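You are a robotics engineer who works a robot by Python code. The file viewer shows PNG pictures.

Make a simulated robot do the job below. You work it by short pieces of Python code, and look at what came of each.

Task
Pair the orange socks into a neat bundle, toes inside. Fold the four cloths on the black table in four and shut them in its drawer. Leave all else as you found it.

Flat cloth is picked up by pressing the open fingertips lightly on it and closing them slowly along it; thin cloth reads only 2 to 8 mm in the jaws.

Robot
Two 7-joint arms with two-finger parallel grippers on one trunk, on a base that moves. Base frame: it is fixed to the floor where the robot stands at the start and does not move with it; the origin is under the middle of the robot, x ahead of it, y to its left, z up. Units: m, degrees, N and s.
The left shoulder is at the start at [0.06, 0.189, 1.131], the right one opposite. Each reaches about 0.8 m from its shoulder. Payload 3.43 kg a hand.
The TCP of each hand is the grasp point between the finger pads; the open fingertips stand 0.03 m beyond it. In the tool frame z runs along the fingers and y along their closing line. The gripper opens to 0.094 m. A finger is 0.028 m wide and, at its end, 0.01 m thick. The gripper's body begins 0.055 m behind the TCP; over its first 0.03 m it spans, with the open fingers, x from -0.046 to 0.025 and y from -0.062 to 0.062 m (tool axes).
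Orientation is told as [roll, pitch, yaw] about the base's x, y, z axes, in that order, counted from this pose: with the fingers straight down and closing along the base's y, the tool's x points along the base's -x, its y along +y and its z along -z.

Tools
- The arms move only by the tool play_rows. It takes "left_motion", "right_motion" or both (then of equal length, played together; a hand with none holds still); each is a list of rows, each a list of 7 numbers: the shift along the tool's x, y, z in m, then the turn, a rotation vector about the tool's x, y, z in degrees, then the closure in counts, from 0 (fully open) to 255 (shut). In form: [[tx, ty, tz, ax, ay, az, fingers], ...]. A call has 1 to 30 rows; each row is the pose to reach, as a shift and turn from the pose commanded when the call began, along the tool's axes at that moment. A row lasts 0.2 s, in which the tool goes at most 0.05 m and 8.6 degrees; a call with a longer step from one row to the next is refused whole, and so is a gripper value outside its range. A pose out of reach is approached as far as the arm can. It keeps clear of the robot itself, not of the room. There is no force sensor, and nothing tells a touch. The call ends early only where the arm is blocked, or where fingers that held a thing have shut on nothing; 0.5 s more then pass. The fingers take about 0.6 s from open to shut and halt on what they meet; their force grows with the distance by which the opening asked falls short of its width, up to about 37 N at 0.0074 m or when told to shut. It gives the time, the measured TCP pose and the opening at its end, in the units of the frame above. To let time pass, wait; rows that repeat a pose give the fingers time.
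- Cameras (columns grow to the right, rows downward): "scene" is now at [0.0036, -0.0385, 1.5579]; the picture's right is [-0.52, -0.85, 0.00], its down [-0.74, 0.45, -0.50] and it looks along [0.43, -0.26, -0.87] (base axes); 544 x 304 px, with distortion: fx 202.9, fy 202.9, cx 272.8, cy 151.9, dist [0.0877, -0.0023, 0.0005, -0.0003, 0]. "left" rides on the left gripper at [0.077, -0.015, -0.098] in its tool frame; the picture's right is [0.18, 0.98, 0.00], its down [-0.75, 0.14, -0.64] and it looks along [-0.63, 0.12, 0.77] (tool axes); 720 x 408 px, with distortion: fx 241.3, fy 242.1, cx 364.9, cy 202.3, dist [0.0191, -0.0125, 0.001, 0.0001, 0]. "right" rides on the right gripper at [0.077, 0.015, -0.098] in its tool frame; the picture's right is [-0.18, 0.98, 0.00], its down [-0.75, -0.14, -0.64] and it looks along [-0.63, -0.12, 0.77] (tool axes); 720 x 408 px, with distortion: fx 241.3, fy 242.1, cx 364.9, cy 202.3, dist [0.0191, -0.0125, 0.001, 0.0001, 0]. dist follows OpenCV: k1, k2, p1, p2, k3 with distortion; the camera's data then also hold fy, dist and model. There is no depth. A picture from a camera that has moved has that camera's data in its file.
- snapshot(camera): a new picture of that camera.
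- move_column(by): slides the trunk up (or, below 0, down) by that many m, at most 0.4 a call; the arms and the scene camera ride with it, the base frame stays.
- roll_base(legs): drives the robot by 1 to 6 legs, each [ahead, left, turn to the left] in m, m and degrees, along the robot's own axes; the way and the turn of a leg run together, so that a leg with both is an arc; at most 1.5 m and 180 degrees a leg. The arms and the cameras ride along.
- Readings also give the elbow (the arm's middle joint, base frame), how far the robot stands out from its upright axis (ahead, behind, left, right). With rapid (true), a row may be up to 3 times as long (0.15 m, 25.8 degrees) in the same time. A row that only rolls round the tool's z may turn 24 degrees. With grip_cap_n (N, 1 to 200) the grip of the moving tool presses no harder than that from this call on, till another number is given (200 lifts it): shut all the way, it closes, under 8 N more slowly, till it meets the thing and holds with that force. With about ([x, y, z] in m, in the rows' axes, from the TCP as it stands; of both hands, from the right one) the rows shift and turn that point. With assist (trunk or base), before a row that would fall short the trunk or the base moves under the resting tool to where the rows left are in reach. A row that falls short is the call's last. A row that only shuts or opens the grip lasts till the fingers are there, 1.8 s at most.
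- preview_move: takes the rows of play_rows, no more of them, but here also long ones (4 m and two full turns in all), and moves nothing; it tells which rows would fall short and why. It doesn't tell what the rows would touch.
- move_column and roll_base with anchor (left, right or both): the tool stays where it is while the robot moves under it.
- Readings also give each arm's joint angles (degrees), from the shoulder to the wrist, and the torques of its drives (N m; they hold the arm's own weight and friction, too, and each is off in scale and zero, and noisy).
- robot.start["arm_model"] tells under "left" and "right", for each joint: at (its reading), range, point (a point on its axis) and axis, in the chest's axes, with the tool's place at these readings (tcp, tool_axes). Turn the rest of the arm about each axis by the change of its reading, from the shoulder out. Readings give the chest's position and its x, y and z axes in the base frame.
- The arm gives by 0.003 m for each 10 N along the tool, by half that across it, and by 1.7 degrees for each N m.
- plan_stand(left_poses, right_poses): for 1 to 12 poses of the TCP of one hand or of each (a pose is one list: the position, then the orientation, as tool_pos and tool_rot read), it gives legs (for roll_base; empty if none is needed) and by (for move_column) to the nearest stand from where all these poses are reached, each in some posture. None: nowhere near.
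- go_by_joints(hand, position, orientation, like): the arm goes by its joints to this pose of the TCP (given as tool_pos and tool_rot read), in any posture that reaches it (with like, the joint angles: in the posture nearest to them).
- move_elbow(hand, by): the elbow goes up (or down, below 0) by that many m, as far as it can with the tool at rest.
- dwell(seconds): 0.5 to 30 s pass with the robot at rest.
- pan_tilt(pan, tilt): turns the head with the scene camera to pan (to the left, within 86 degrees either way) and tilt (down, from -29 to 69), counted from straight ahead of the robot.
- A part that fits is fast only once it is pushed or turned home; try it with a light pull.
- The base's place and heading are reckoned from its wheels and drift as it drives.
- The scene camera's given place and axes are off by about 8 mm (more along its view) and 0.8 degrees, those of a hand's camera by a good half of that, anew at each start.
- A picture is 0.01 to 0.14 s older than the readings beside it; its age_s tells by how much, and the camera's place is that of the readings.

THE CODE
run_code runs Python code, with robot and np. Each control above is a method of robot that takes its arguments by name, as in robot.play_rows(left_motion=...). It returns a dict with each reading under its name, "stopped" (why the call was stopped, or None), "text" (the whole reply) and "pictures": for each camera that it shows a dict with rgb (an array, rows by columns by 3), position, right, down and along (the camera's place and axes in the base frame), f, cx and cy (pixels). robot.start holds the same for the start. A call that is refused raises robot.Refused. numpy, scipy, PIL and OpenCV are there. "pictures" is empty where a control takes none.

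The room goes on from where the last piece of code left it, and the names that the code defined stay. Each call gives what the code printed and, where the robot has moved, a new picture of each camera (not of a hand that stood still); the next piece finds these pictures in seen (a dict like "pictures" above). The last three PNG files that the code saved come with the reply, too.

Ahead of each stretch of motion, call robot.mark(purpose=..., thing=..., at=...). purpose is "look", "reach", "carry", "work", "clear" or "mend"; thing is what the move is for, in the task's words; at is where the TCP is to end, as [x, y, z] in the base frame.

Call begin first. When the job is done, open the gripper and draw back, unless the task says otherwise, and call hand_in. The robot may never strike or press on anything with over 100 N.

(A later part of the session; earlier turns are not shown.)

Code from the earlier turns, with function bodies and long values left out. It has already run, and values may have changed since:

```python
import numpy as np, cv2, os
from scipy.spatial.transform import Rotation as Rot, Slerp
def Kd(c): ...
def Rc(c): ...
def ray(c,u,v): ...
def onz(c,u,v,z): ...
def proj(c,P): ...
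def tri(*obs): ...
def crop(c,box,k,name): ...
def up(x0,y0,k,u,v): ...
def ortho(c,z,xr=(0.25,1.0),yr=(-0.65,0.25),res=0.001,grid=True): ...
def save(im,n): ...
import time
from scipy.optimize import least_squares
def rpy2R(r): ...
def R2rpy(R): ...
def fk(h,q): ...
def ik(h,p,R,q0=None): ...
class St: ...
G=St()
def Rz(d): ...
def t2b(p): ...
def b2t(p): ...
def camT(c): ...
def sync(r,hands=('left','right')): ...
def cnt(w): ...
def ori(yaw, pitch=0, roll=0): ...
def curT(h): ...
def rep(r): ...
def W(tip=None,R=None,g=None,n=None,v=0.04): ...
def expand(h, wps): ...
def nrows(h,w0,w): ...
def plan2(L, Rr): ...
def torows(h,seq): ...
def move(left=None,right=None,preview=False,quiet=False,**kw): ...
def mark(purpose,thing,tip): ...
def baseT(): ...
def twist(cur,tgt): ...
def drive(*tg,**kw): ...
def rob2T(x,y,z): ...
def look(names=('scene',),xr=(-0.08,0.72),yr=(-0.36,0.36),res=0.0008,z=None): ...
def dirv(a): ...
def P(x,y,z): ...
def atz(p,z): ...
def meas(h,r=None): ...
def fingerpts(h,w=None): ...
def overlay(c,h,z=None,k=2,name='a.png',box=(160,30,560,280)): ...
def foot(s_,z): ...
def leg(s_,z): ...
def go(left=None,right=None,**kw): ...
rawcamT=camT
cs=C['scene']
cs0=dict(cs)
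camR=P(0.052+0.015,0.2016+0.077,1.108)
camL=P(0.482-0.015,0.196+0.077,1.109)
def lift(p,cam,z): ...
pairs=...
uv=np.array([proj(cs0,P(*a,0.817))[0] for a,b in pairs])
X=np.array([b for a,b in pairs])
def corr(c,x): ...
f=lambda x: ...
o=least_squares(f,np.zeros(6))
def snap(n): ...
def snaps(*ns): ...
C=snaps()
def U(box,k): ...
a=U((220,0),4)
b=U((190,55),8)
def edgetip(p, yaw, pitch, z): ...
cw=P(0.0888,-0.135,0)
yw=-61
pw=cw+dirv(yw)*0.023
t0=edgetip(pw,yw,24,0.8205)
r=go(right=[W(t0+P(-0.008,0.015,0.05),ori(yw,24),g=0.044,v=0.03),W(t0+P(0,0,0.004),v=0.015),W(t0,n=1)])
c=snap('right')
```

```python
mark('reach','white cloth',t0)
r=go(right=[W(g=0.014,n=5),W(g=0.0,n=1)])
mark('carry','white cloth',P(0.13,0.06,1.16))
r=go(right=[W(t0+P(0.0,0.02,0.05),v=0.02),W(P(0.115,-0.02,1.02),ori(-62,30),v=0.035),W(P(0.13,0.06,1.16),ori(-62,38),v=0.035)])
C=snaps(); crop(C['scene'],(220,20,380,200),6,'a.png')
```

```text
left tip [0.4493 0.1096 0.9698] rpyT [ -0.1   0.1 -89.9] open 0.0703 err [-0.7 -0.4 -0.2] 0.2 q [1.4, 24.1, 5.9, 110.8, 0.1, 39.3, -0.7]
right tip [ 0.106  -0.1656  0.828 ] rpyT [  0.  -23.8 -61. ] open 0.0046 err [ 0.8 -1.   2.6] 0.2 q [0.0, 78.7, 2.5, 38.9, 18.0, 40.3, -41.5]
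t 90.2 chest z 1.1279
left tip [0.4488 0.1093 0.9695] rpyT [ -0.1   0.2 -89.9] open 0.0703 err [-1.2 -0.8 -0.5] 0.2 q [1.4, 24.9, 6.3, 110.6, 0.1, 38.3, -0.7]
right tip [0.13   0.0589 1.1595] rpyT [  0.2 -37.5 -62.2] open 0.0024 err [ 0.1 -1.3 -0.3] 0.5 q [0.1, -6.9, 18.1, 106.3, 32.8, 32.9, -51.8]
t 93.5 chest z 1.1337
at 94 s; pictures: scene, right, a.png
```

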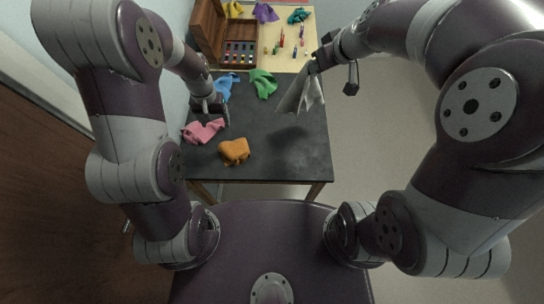

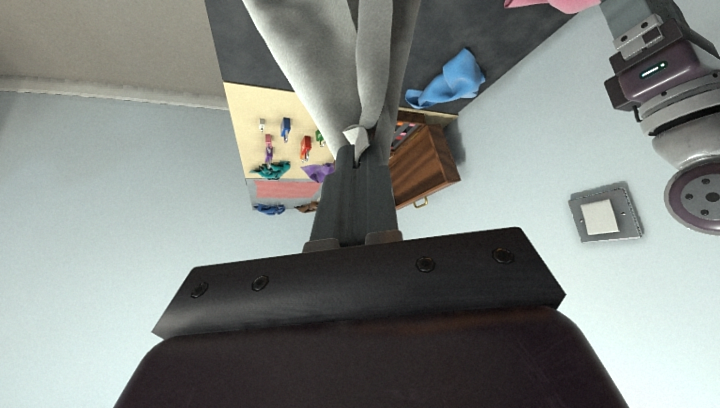

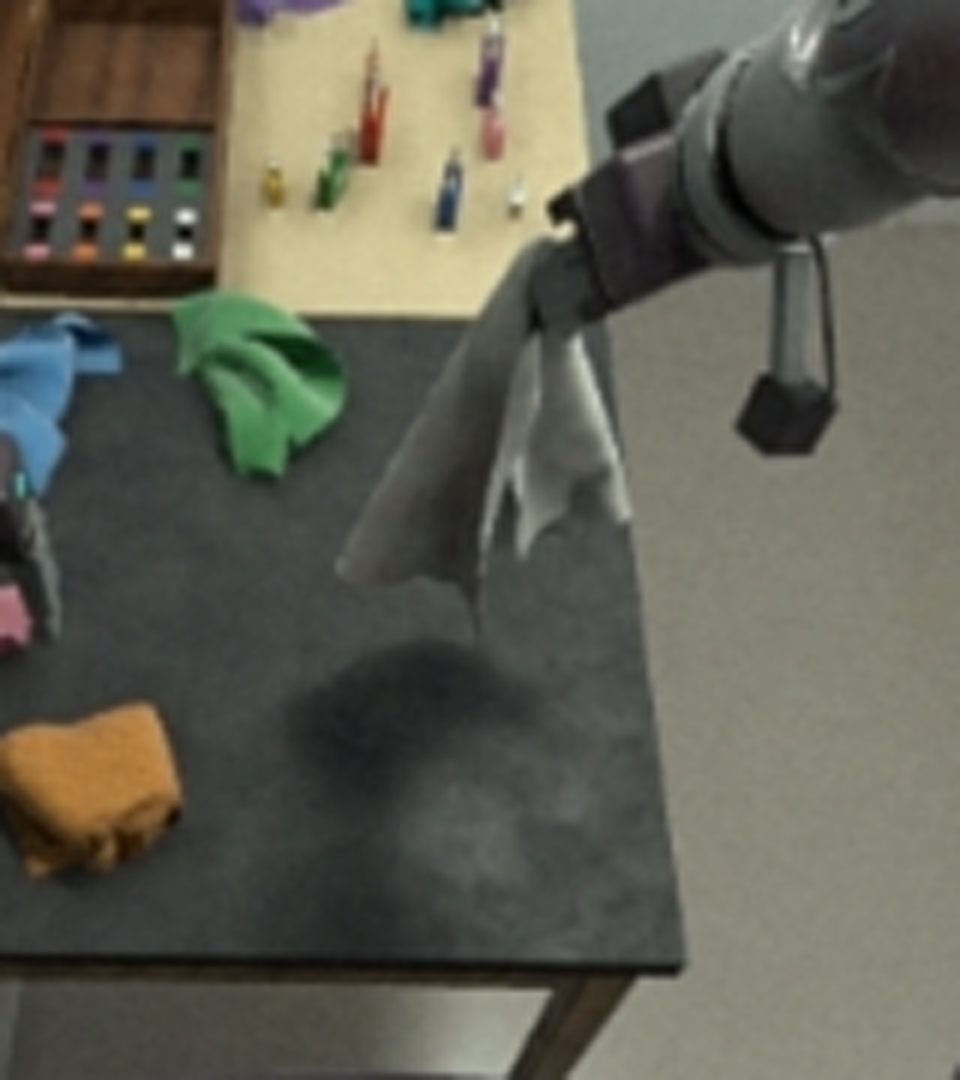

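```python
mark('reach','white cloth',P(0.2,0.08,0.95))
r=go(left=[W(P(0.33,0.13,0.945),ori(-155,52),g=0.05)])
print(b2t(r['left_elbow']))
C=snaps(); crop(C['scene'],(220,20,380,200),6,'a.png'); save(cv2.resize(C['left']['rgb'][:300,150:600][::-1,::-1],None,fx=3,fy=3,interpolation=cv2.INTER_CUBIC),'b.png')
```

```text
left tip [0.329  0.1284 0.9444] rpyT [   0.4  -52.  -155.1] open 0.0503 err [-1.1 -1.4 -0.6] 0.3 q [11.3, -0.9, 63.3, 97.9, 88.7, 49.6, -155.0]
right tip [0.1303 0.0582 1.1598] rpyT [  0.2 -37.5 -62.2] open 0.0024 err [ 0.4 -2.  -0. ] 0.5 q [0.1, -6.9, 17.7, 105.9, 32.2, 33.5, -51.1]
t 96.4 chest z 1.1305
[0.47363786 0.33115071 1.333     ]
at 97 s; pictures: scene, left, a.png, b.png
```

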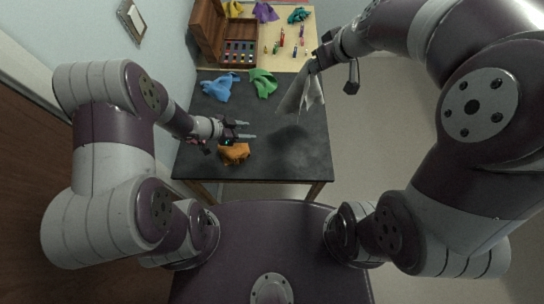

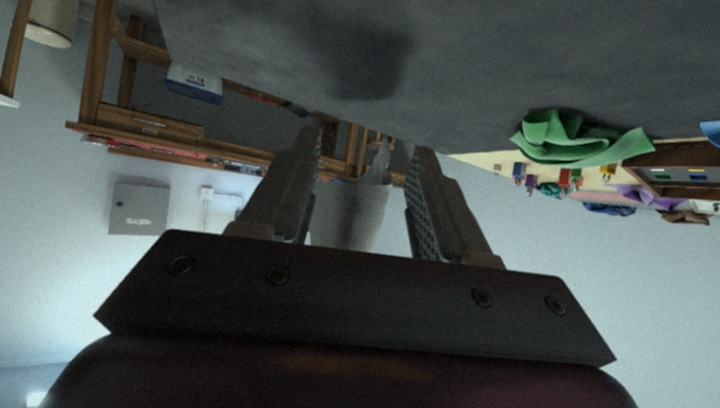

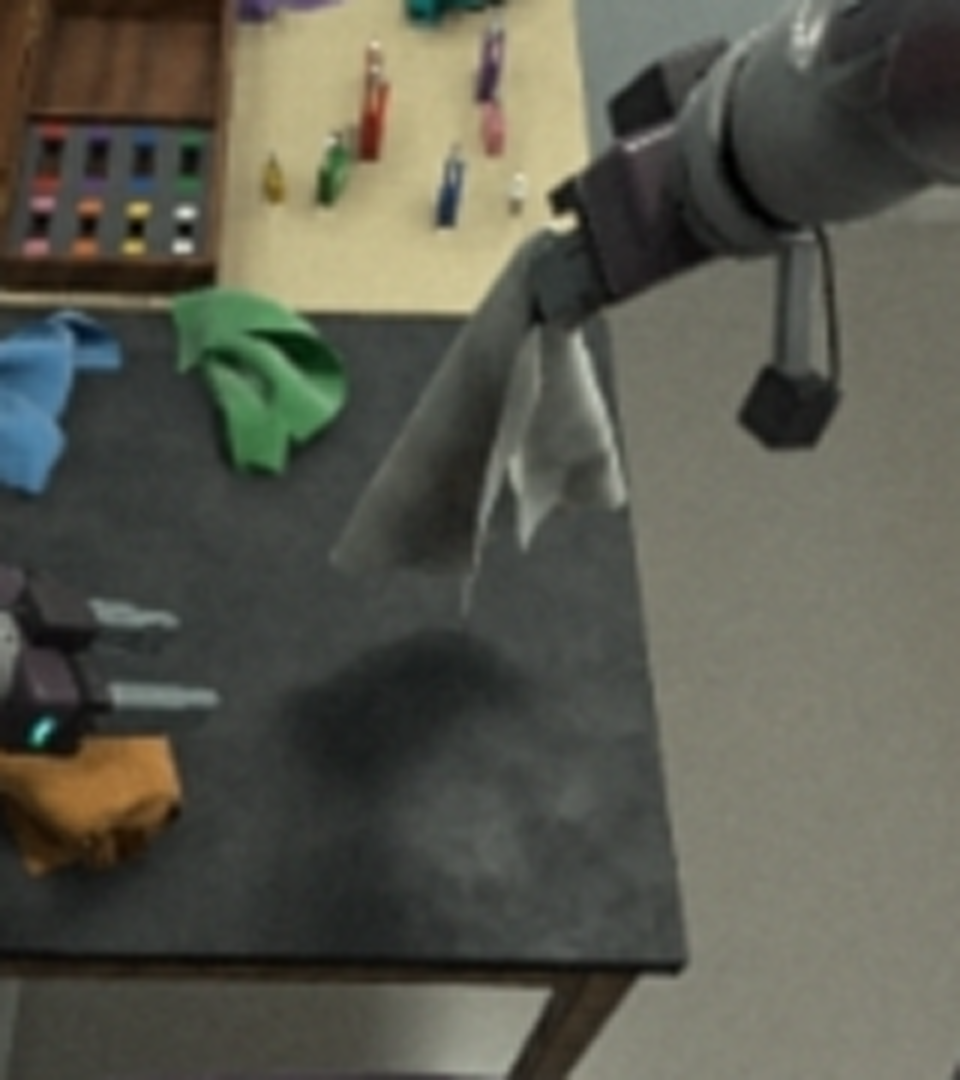

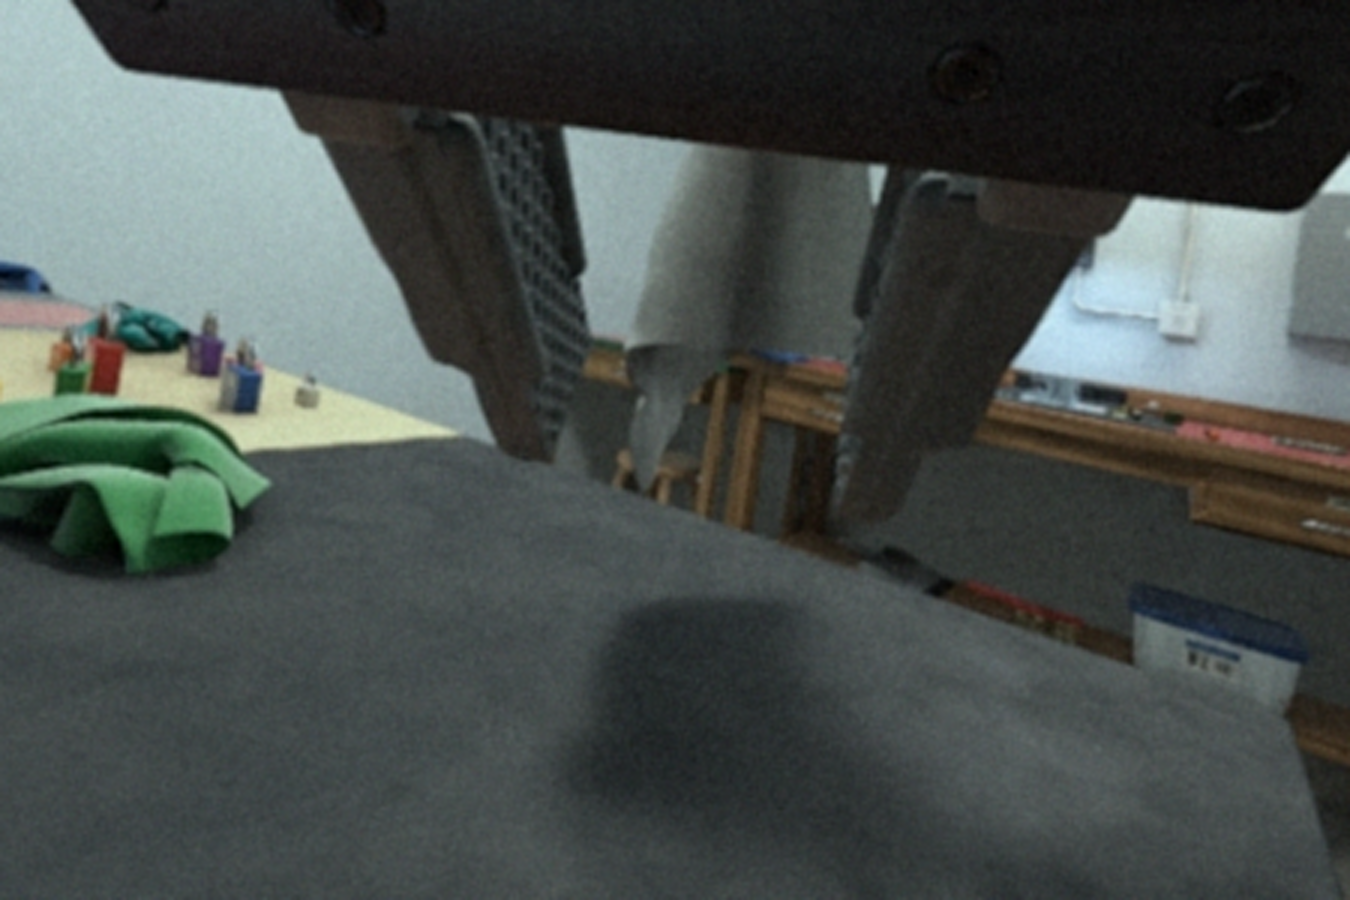

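```python
def UF(box,k): # for crops turned by 180 degrees; box=(x0,y0,x1,y1)
    return lambda u,v: (box[2]-(u+0.5)/k-0.5,box[3]-(v+0.5)/k-0.5)
a=U((220,20),6); b=UF((150,0,600,300),3)
print('low tip',tri((C['scene'],*a(525,548)),(C['left'],*b(643,490))))
print('lobe',tri((C['scene'],*a(333,560)),(C['left'],*b(628,348))))
pin=meas('right'); pin=pin[0]+0.03*pin[1][:,2]
for z in (0.92,0.95,0.98,1.01):
    for nm,p in (('near',(465,615)),('right',(622,505))):
        q=onz(C['scene'],*a(*p),z); print(z,nm,q.round(3),round(np.linalg.norm(q-pin),3),proj(C['left'],q).round())
print('fingers',proj(C['scene'],[f.mean(0) for f in fingerpts('left')]),a(178,622),a(218,697))
print('pin',proj(C['scene'],pin),a(535,305))
C2=snaps('scene','left')
print(np.abs(C2['scene']['rgb'].astype(int)-C['scene']['rgb']).max())
crop(C2['scene'],(220,20,380,200),6,'a.png')
```

```text
low tip (array([ 0.08547269, -0.0459296 ,  0.850232  ]), [0.0053, 0.0053])
lobe (array([0.23372089, 0.03952225, 0.94616909]), [0.0048, 0.0048])
0.92 near [0.145 0.071 0.92 ] 0.241 [[333. 157.]]
0.92 right [ 0.031 -0.019  0.92 ] 0.271 [[351. 170.]]
0.95 near [0.15  0.092 0.95 ] 0.213 [[317. 176.]]
0.95 right [0.041 0.006 0.95 ] 0.234 [[339. 183.]]
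0.98 near [0.155 0.114 0.98 ] 0.19 [[299. 197.]]
0.98 right [0.051 0.032 0.98 ] 0.198 [[327. 198.]]
1.01 near [0.16  0.135 1.01 ] 0.171 [[279. 220.]]
1.01 right [0.061 0.058 1.01 ] 0.165 [[313. 214.]]
fingers [[246.04000831 125.50447441]
 [252.54060984 137.91466393]] (249.25, 123.25) (255.91666666666669, 135.75)
pin [[311.48189109  69.03886255]] (308.75, 70.41666666666666)
58
at 98 s; pictures: a.png
```

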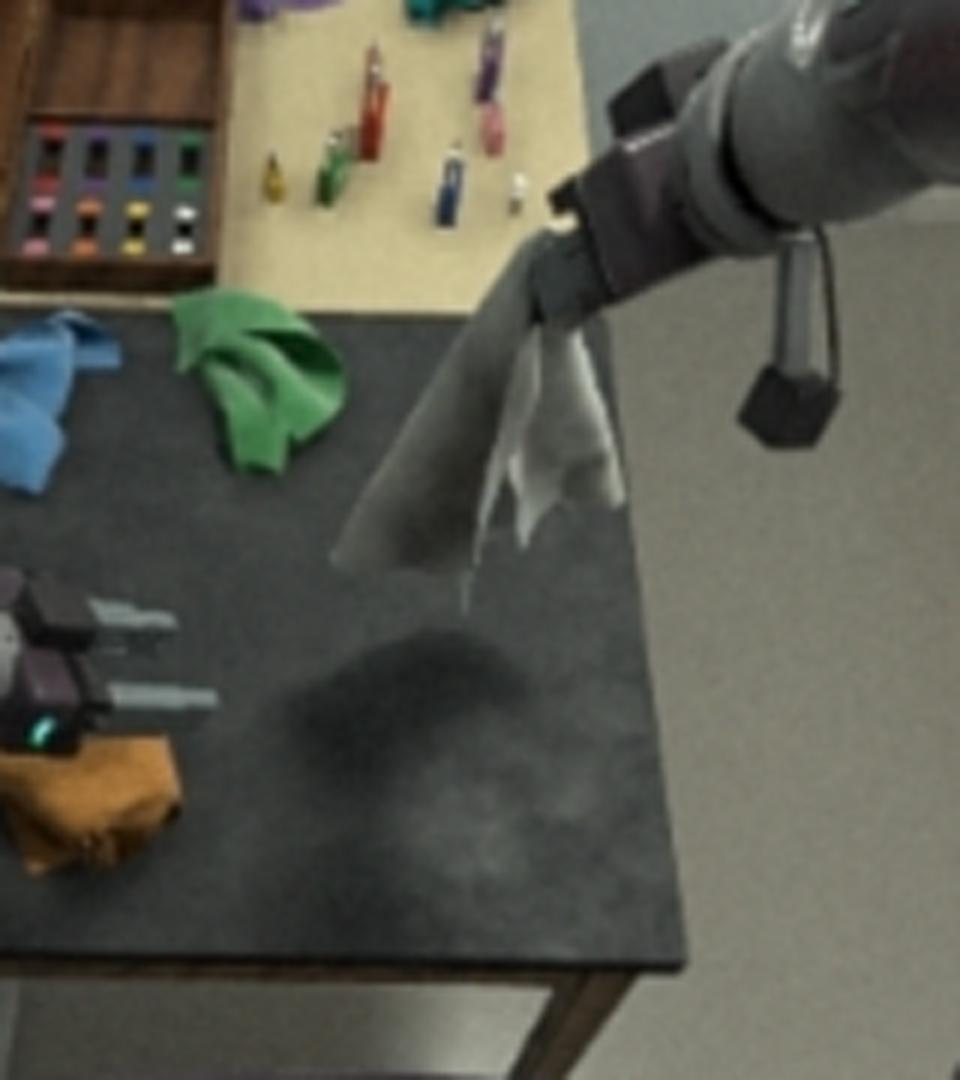

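```python
mark('reach','white cloth',P(0.16,0.065,0.945))
r=go(left=[W(P(0.245,0.115,0.965),ori(-146,58),g=0.06,n=8)],right=[W(P(0.13,0.06,1.16),ori(-104,42),n=8)])
def flipcrop(c,box=(200,20,540,260),k=4,name='b.png',gam=0.7):
    im=c['rgb'][box[1]:box[3],box[0]:box[2]][::-1,::-1]
    im=(255*(im/255.)**gam).astype(np.uint8)
    save(cv2.resize(im,None,fx=k,fy=k,interpolation=cv2.INTER_CUBIC),name); return UF(box,k)
time.sleep(1.5)
C=snaps(); crop(C['scene'],(220,20,380,200),6,'a.png'); b=flipcrop(C['left'])
```

```text
left tip [0.2444 0.1147 0.9646] rpyT [ 1.000e-01 -5.780e+01 -1.463e+02] open 0.0603 err [-0.6 -0.4 -0.3] 0.3 q [-7.1, -8.9, 71.7, 96.9, 118.5, 45.9, -158.9]
right tip [0.131  0.0594 1.1604] rpyT [  -0.3  -42.  -103.9] open 0.0024 err [ 1.1 -0.6  0.4] 0.2 q [-21.2, -9.1, 20.9, 107.7, -45.4, 32.4, 67.6]
t 100.3 chest z 1.133
at 102 s; pictures: scene, right, left, a.png, b.png
```

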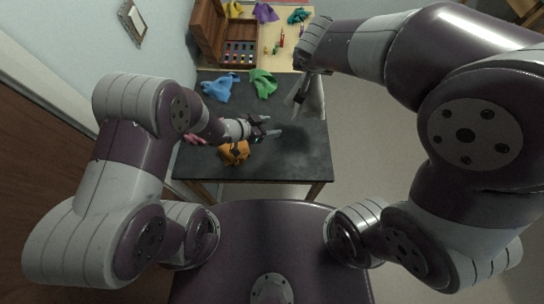

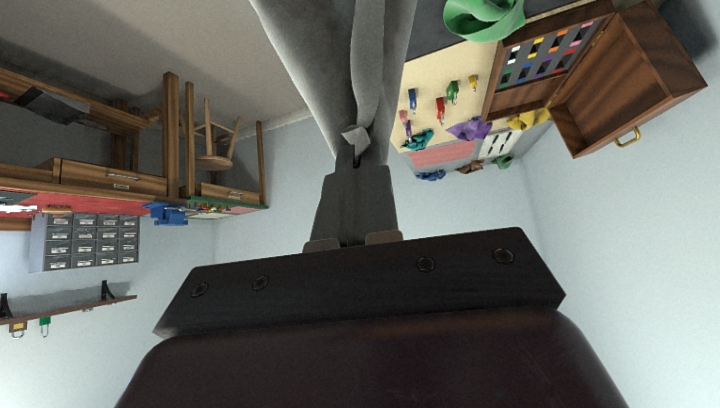

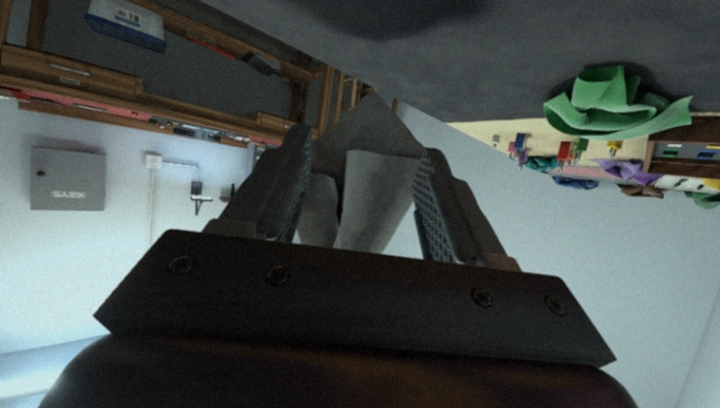

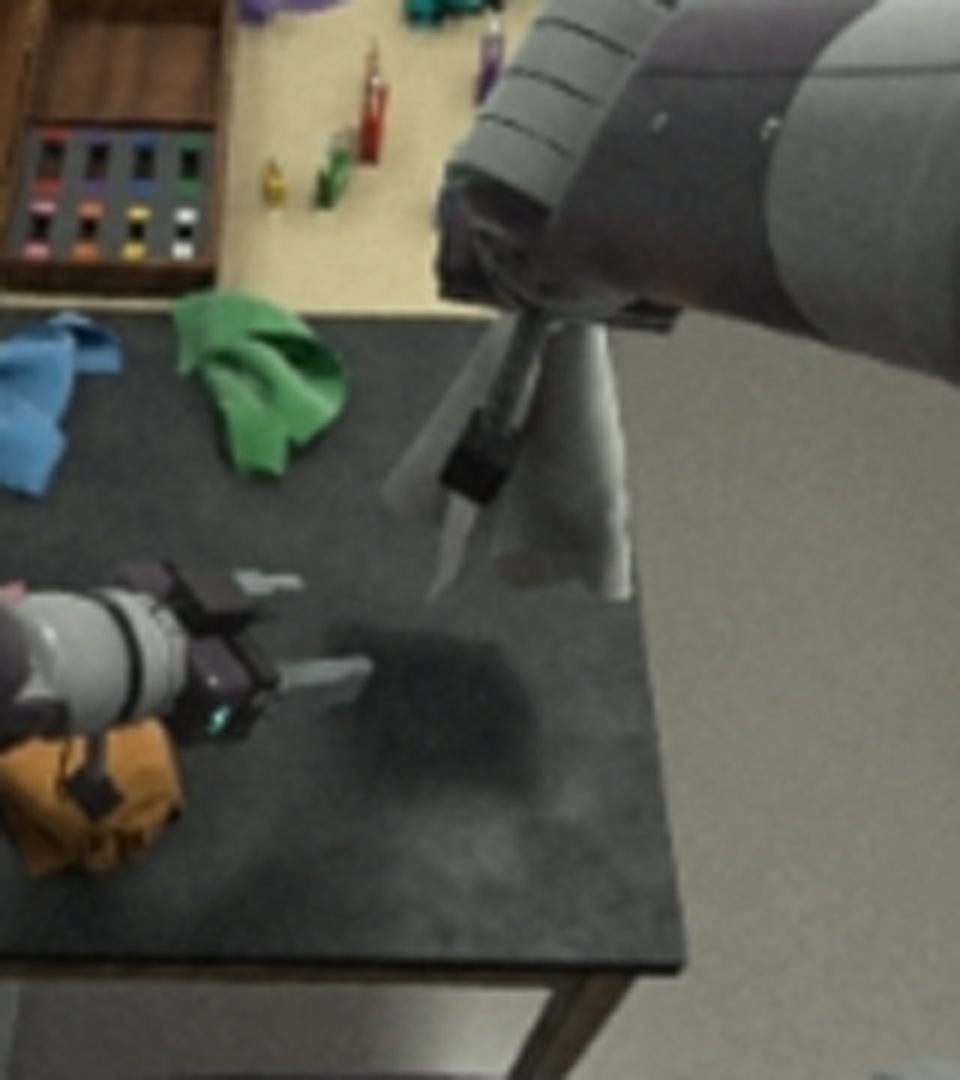

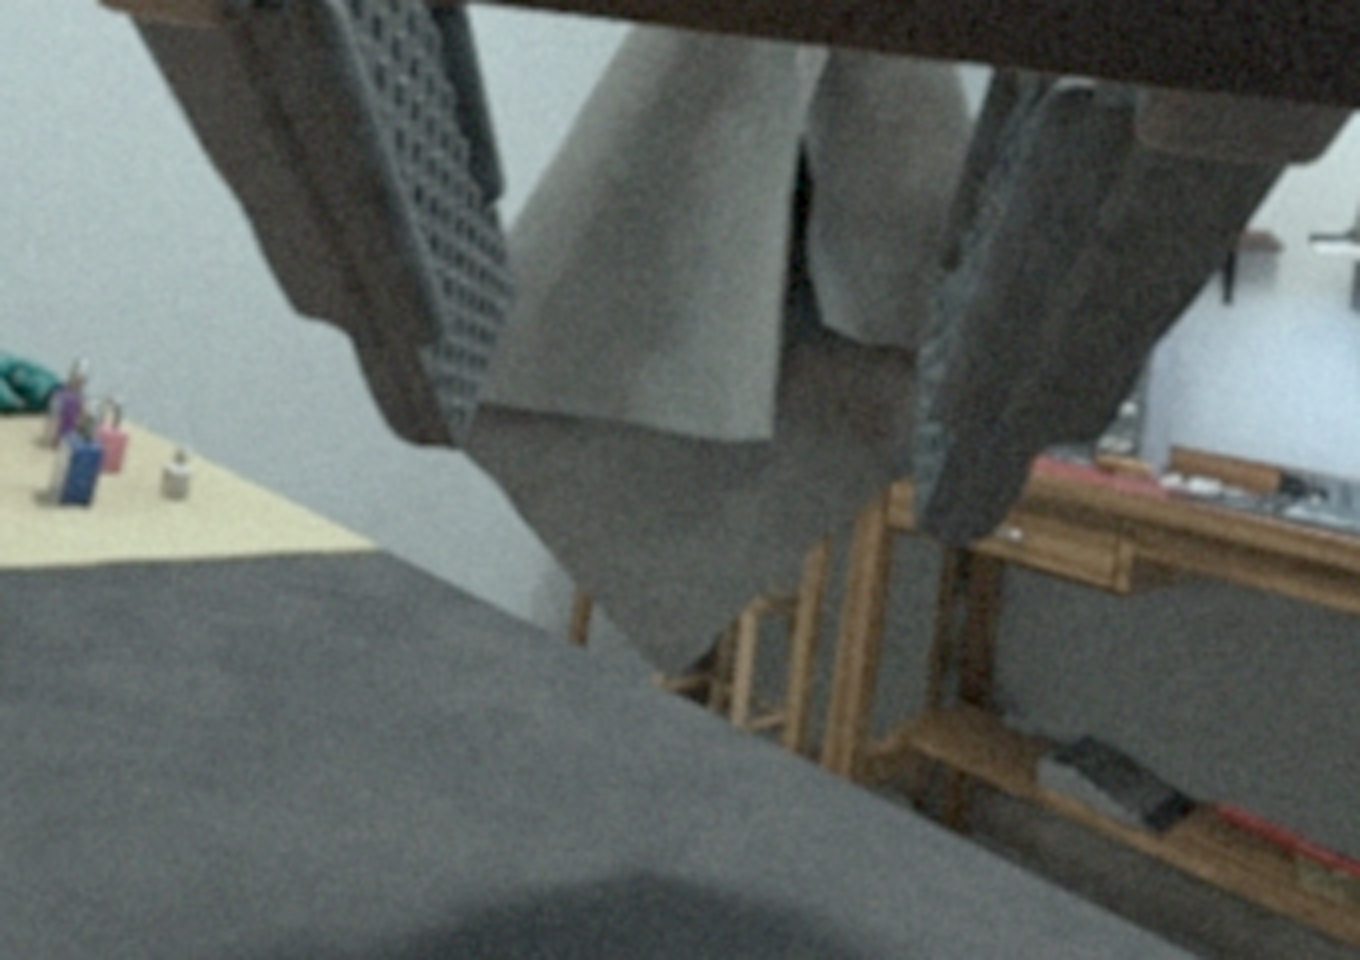

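```python
a=U((220,20),6)
cn,e=tri((C['scene'],*a(428,603)),(C['left'],*b(770,438))); print(cn,e)
pin=meas('right'); pin=pin[0]+0.03*pin[1][:,2]; print('edge length',np.linalg.norm(cn-pin))
print('lobe',tri((C['scene'],*a(383,490)),(C['left'],*b(470,402))))
for p in [(620,422),(540,410)]:
    print([onz(C['left'],*b(*p),z).round(3) for z in (cn[2],)])
for p in [(452,578),(470,540),(483,505)]: print(onz(C['scene'],*a(*p),cn[2]).round(3))
print(C['left']['position'],ray(C['left'],*b(770,438)))
print('fingers',proj(C['scene'],[f[2:].mean(0) for f in fingerpts('left')]),a(303,582),a(372,662))
```

```text
[0.1733805  0.08205424 0.95438488] [0.0019, 0.0019]
edge length 0.2115534580950611
lobe (array([ 0.1947912 , -0.00787988,  0.95056229]), [0.0031, 0.0031])
[array([0.204, 0.061, 0.954])]
[array([0.217, 0.049, 0.954])]
[0.156 0.065 0.954]
[0.143 0.035 0.954]
[0.132 0.006 0.954]
[0.36090071 0.20960673 0.97171908] (array([0.36090071, 0.20960673, 0.97171908]), array([-0.82047032, -0.56712495, -0.07209535]))
fingers [[268.27361423 116.1024673 ]
 [279.42279077 129.29453938]] (270.0833333333333, 116.58333333333333) (281.5833333333333, 129.91666666666669)
at 102 s; pictures: none, as the robot has not moved
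```

```python
yw=-134; tg=cn+dirv(yw)*0.024+P(0,0,0.003)
mark('reach','white cloth',tg)
r=go(left=[W(tg-dirv(yw)*0.045+P(0,0,0.008),ori(yw,58),g=0.042,v=0.02),W(tg,v=0.015),W(g=0.0,n=1)])
C=snaps('scene','left'); crop(C['scene'],(220,20,380,200),6,'a.png'); b=flipcrop(C['left'])
```

```text
left tip [0.1548 0.064  0.9563] rpyT [-1.000e-01 -5.800e+01 -1.337e+02] open 0.0052 err [-2.  -0.7 -1.1] 0.2 q [-28.2, -2.6, 76.3, 78.1, 155.4, 31.4, -166.6]
right tip [0.1303 0.0593 1.1591] rpyT [  -0.2  -42.  -103.9] open 0.0024 err [ 0.4 -0.7 -0.9] 0.2 q [-21.1, -9.2, 21.1, 107.8, -45.5, 32.2, 67.7]
t 104.3 chest z 1.133
at 104 s; pictures: scene, left, a.png, b.png
```

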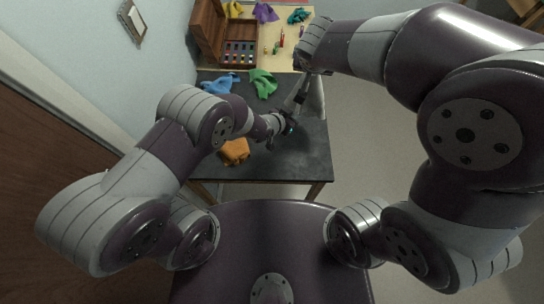

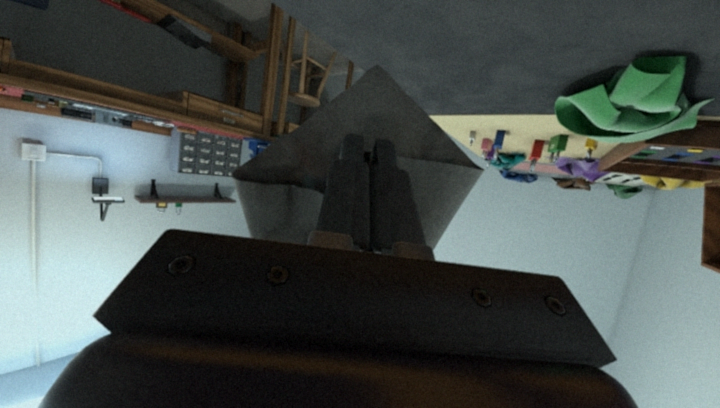

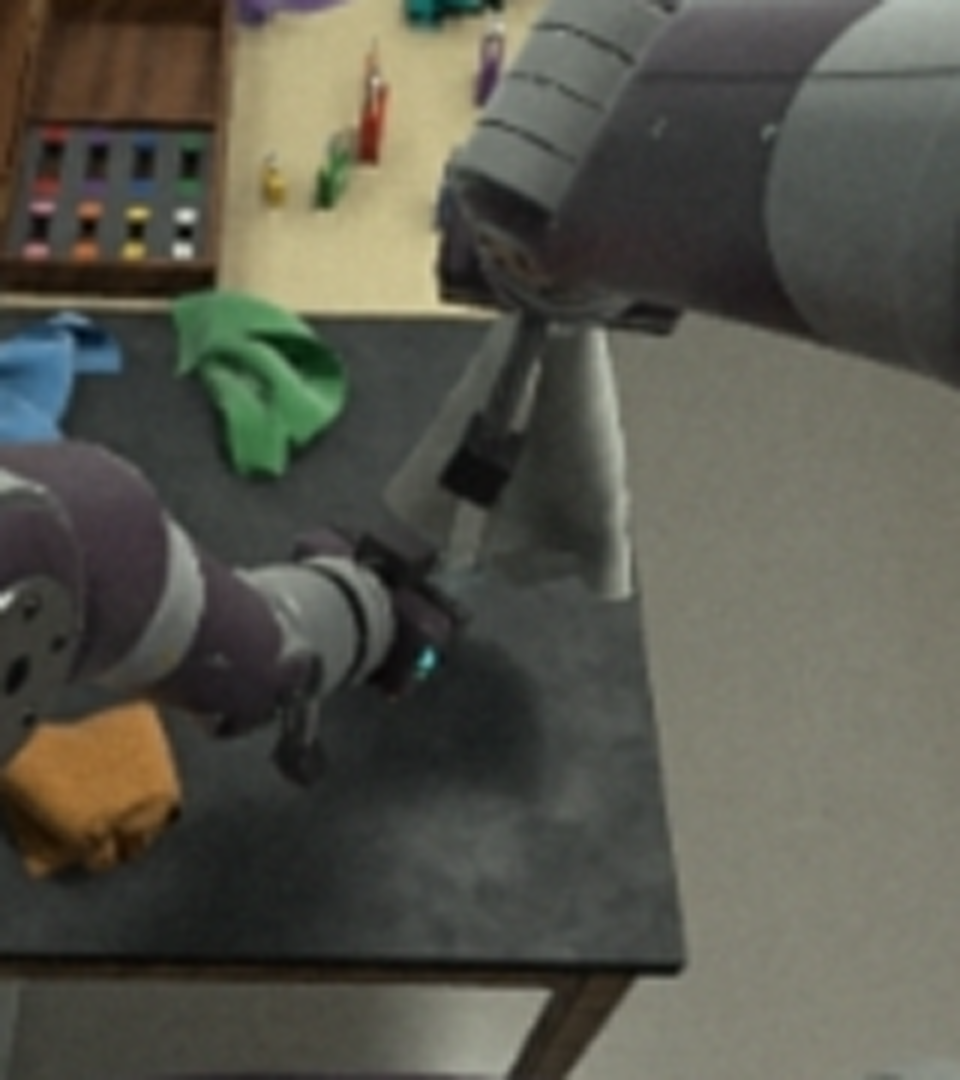

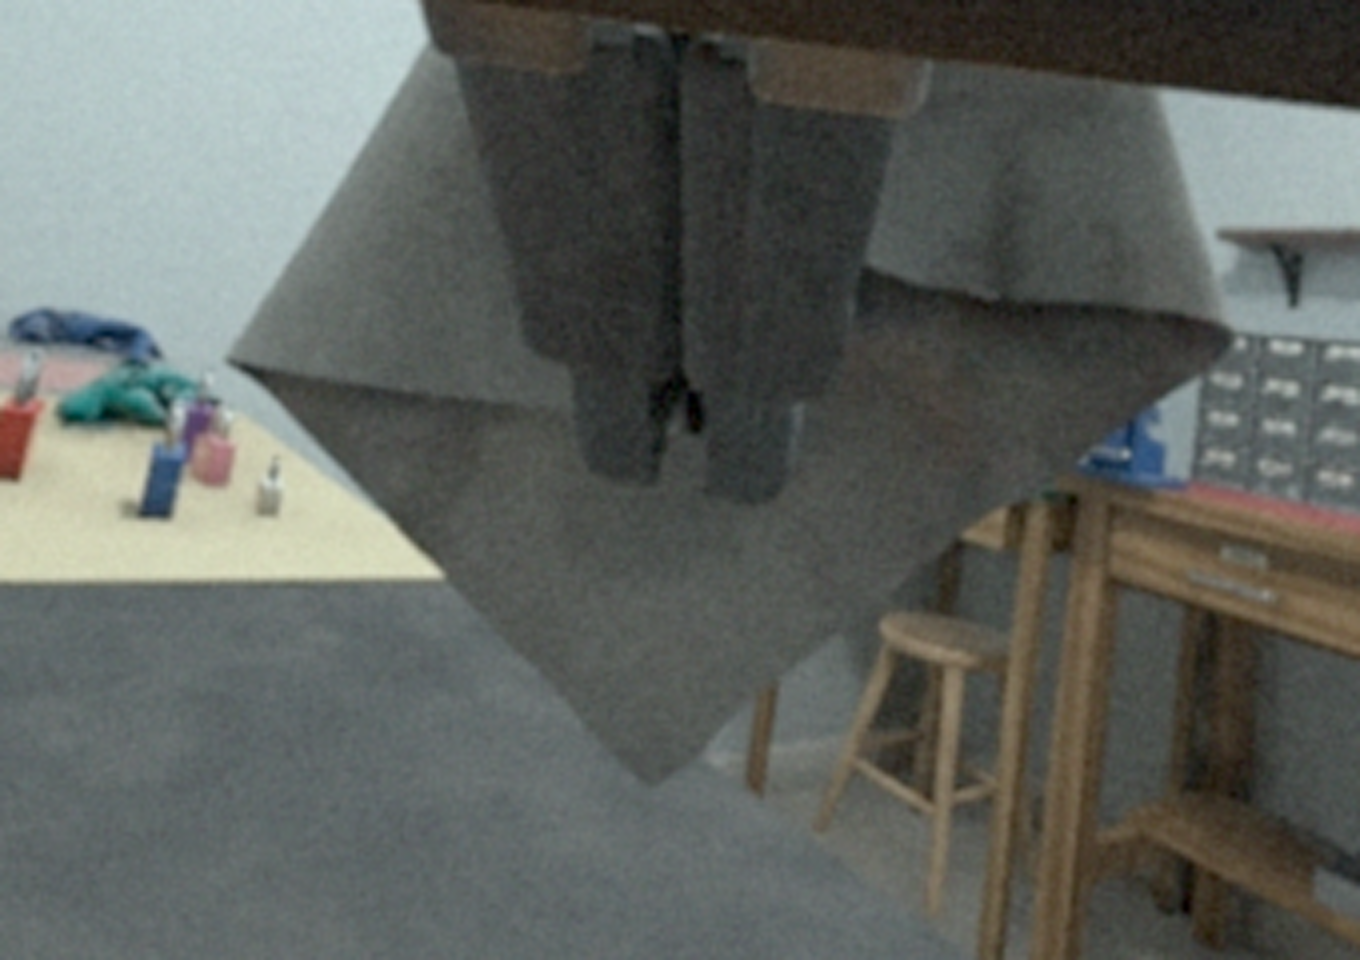

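```python
mark('work','white cloth',P(0.262,0.12,1.09))
r=go(left=[W(P(0.235,0.09,1.01),ori(-162,45),v=0.025),W(P(0.262,0.12,1.09),ori(-178,22),v=0.025)],
     right=[W(P(0.10,0.085,1.145),ori(-70,36),v=0.025),W(P(0.068,0.12,1.095),ori(-48,28),v=0.025)])
time.sleep(1)
C=snaps(); crop(C['scene'],(200,60,380,210),6,'a.png')
```

```text
left tip [0.2607 0.1203 1.0898] rpyT [  -0.2  -22.1 -178. ] open 0.0055 err [-1.3  0.2 -0.2] 0.2 q [-14.1, 7.2, 19.7, 94.5, 26.2, 55.0, -87.7]
right tip [0.0683 0.12   1.0956] rpyT [  0.2 -27.7 -48.1] open 0.0024 err [ 0.3 -0.2  0.7] 0.3 q [13.4, -6.0, 20.8, 111.9, 35.0, 42.6, -80.1]
t 107.5 chest z 1.1358
at 109 s; pictures: scene, right, left, a.png
```

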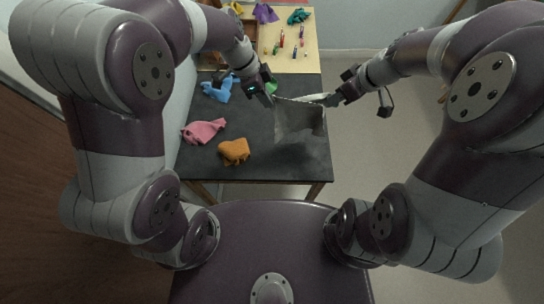

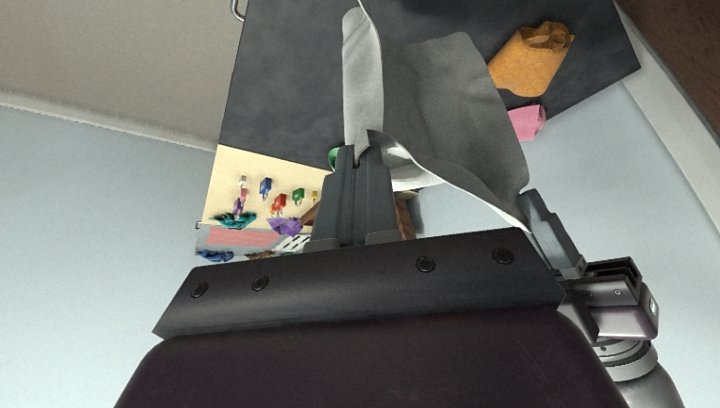

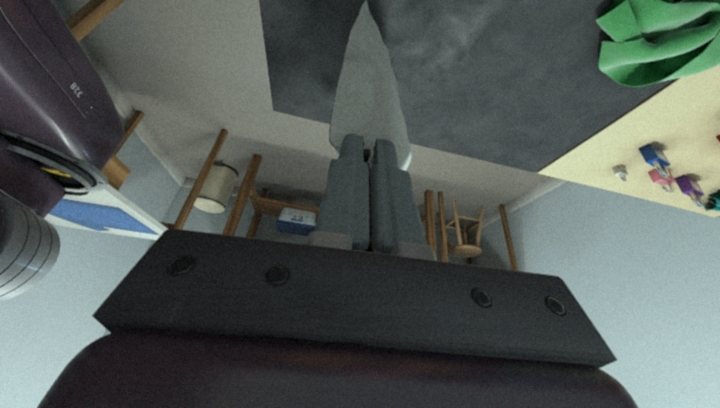

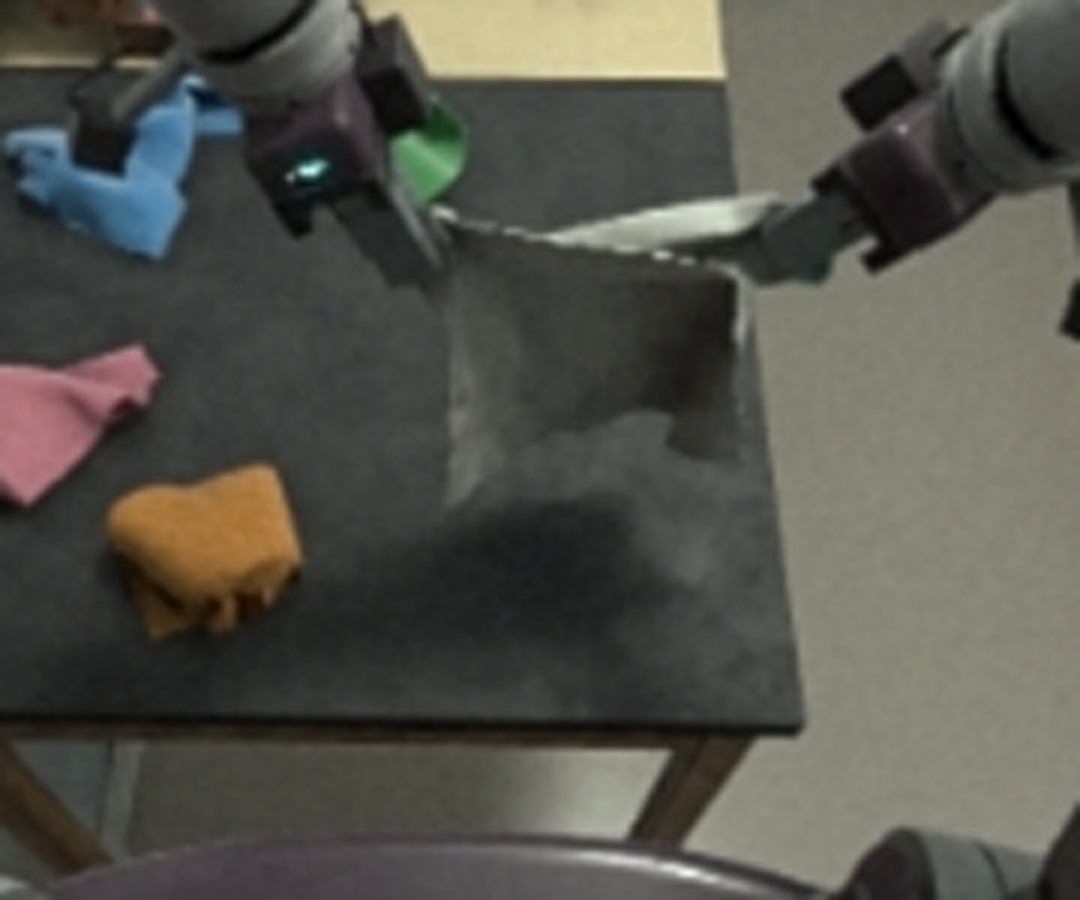

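```python
a=U((200,60),6)
print('bottom left',tri((C['scene'],*a(450,510)),(C['right'],468,32),(C['left'],367,2)))
print('lobe',tri((C['scene'],*a(660,412)),(C['right'],352,8)))
crop(C['right'],(300,0,600,260),4,'b.png')
```

```text
bottom left (array([0.23901818, 0.13378391, 0.85805863]), [0.0055, 0.0043, 0.0046])
lobe (array([0.08867765, 0.0916143 , 0.89520227]), [0.0099, 0.0099])
at 109 s; pictures: b.png
```

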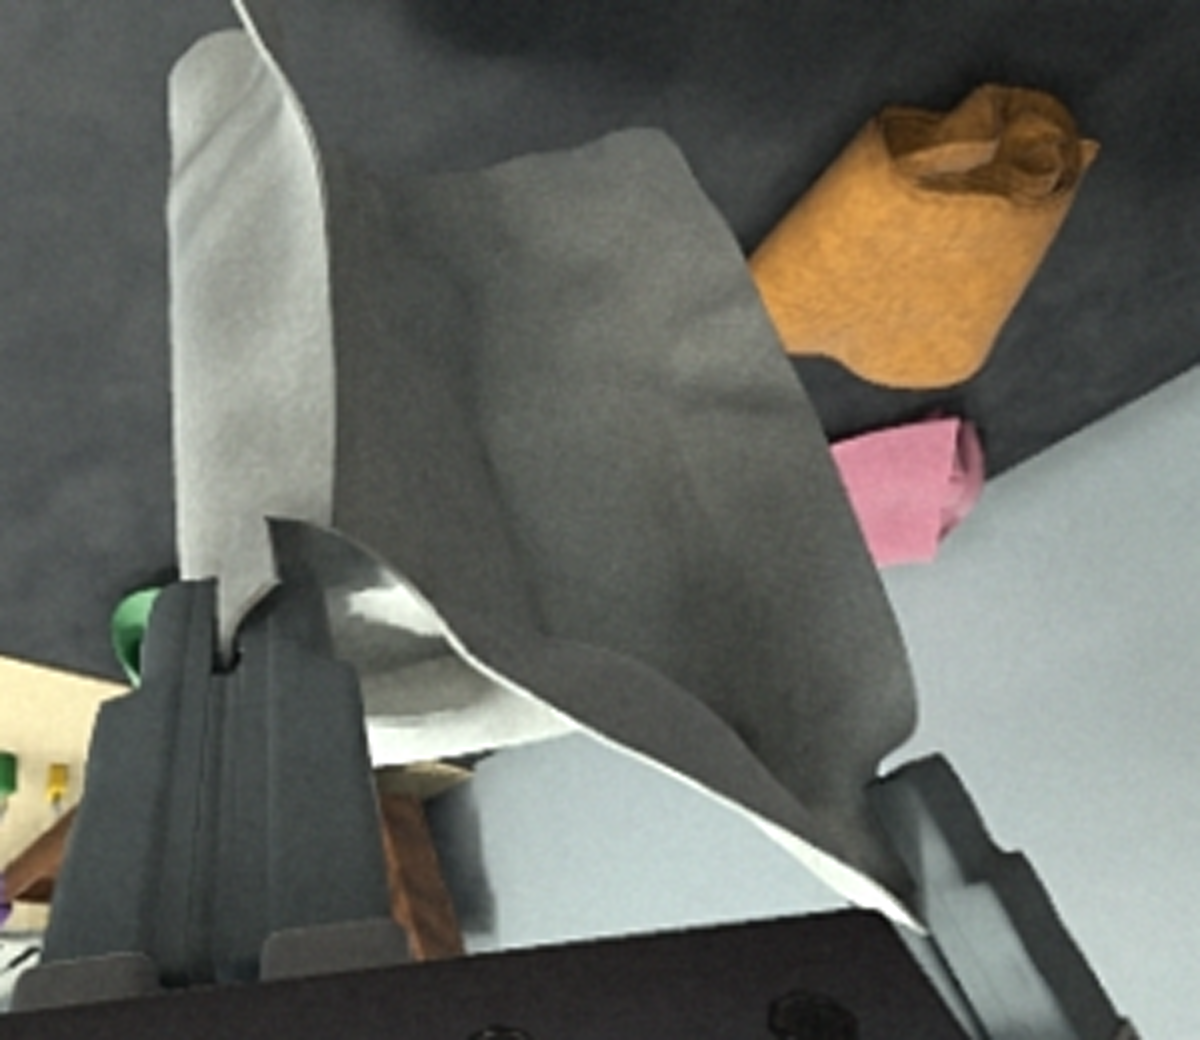

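```python
mark('work','white cloth',P(0.265,0.02,0.935))
r=go(left=[W(P(0.266,0.19,1.066),ori(-178,15),v=0.03),W(P(0.267,0.145,1.035),v=0.02),W(P(0.267,0.02,0.935),ori(-178,8),v=0.02)],
     right=[W(P(0.064,0.19,1.062),ori(-45,25),v=0.03),W(P(0.063,0.145,1.03),v=0.02),W(P(0.063,0.02,0.93),ori(-45,10),v=0.02)])
C=snaps(); crop(C['scene'],(200,60,380,210),6,'a.png')
```

```text
left tip [0.2657 0.0191 0.9345] rpyT [-1.00e-01 -8.10e+00 -1.78e+02] open 0.0055 err [-1.3 -1.  -0.5] 0.1 q [-16.8, 38.1, 21.5, 70.0, 10.3, 48.0, -77.2]
right tip [0.0631 0.0197 0.9295] rpyT [  0.2  -9.4 -45.2] open 0.0024 err [ 0.3 -0.6 -0.4] 0.7 q [3.3, 34.0, 17.7, 86.7, 12.3, 36.1, -58.5]
t 112.9 chest z 1.1386
at 113 s; pictures: scene, right, left, a.png
```

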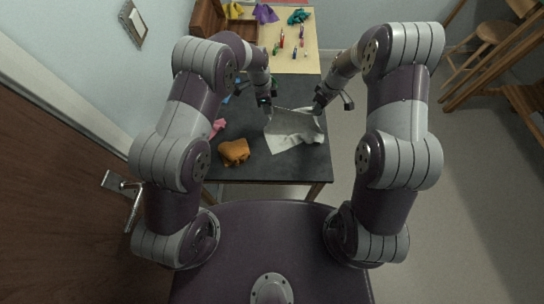

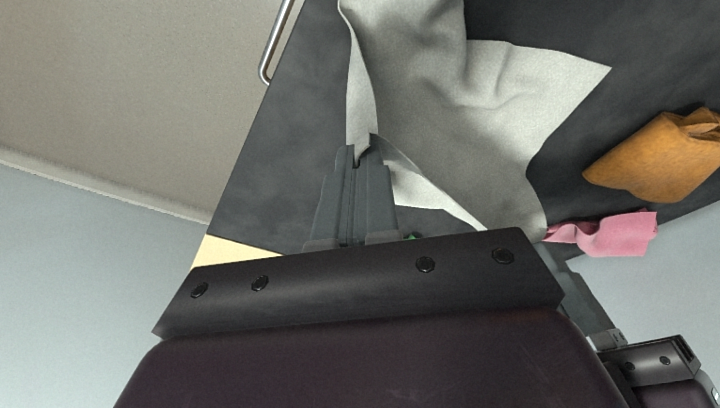

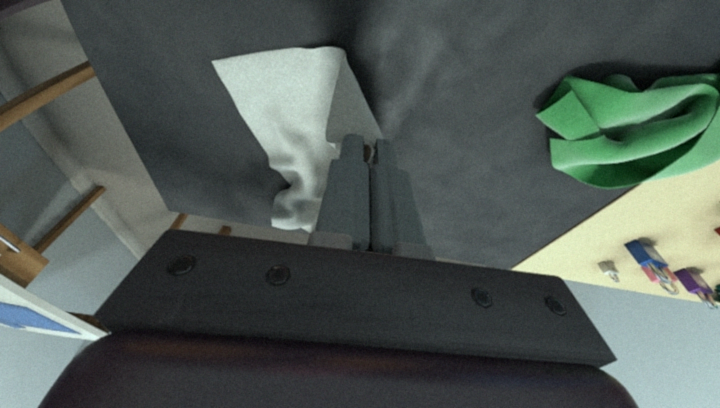

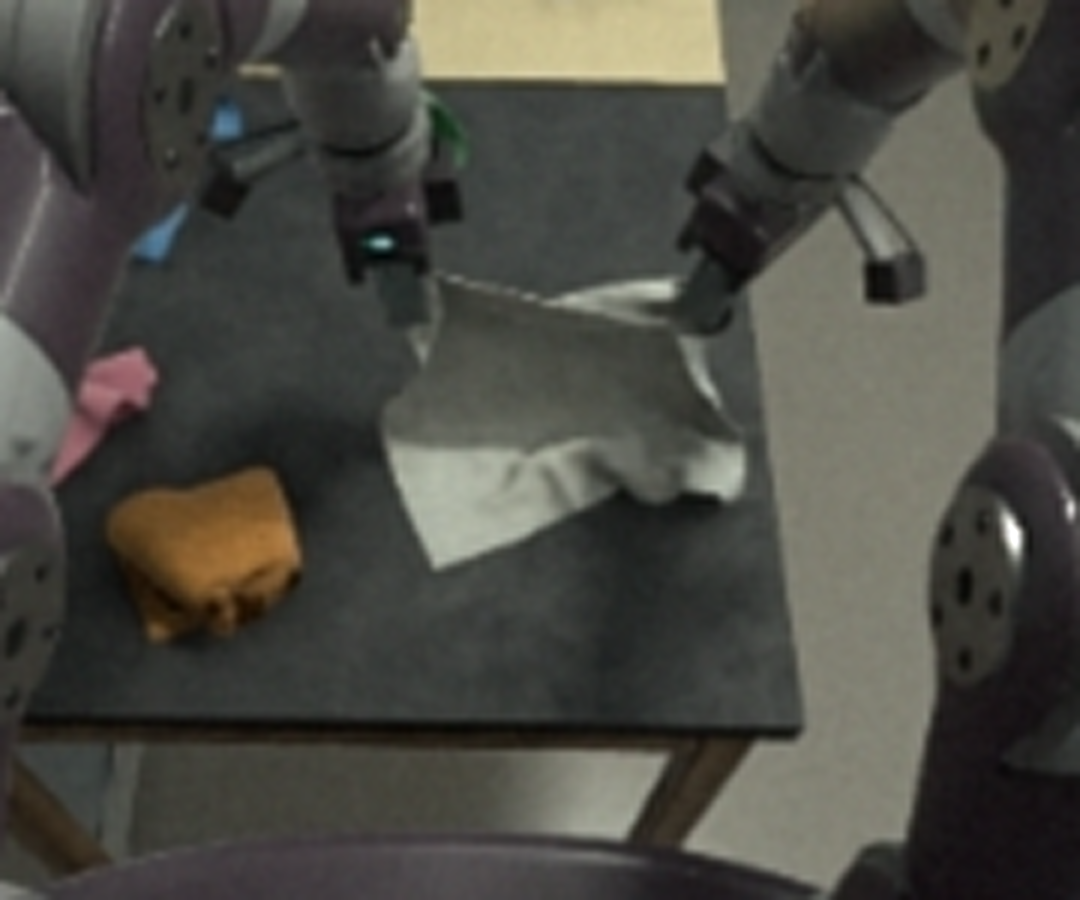

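```python
mark('mend','white cloth',P(0.268,0.16,1.13))
r=go(left=[W(P(0.268,0.06,1.04),ori(-178,12,10),v=0.03),W(P(0.27,0.15,1.13),ori(-178,15,22),v=0.03)],
     right=[W(P(0.062,0.06,1.045),ori(-45,24),v=0.03),W(P(0.06,0.15,1.14),ori(-45,36),v=0.03)])
time.sleep(1)
C=snaps(); crop(C['scene'],(220,60,380,190),7,'a.png'); crop(C['right'],(300,0,600,260),4,'b.png')
```

```text
left tip [0.2689 0.1504 1.1297] rpyT [  22.   -15.  -177.9] open 0.0056 err [-1.1  0.4 -0.3] 0.1 q [-26.1, -15.8, 26.2, 109.5, 2.9, 33.8, -60.1]
right tip [0.0605 0.1502 1.141 ] rpyT [  0.1 -35.7 -44.9] open 0.0024 err [0.5 0.  1.1] 0.3 q [22.5, -12.0, 17.7, 117.7, 44.1, 51.3, -95.2]
t 116.3 chest z 1.1422
at 118 s; pictures: scene, right, left, a.png, b.png
```

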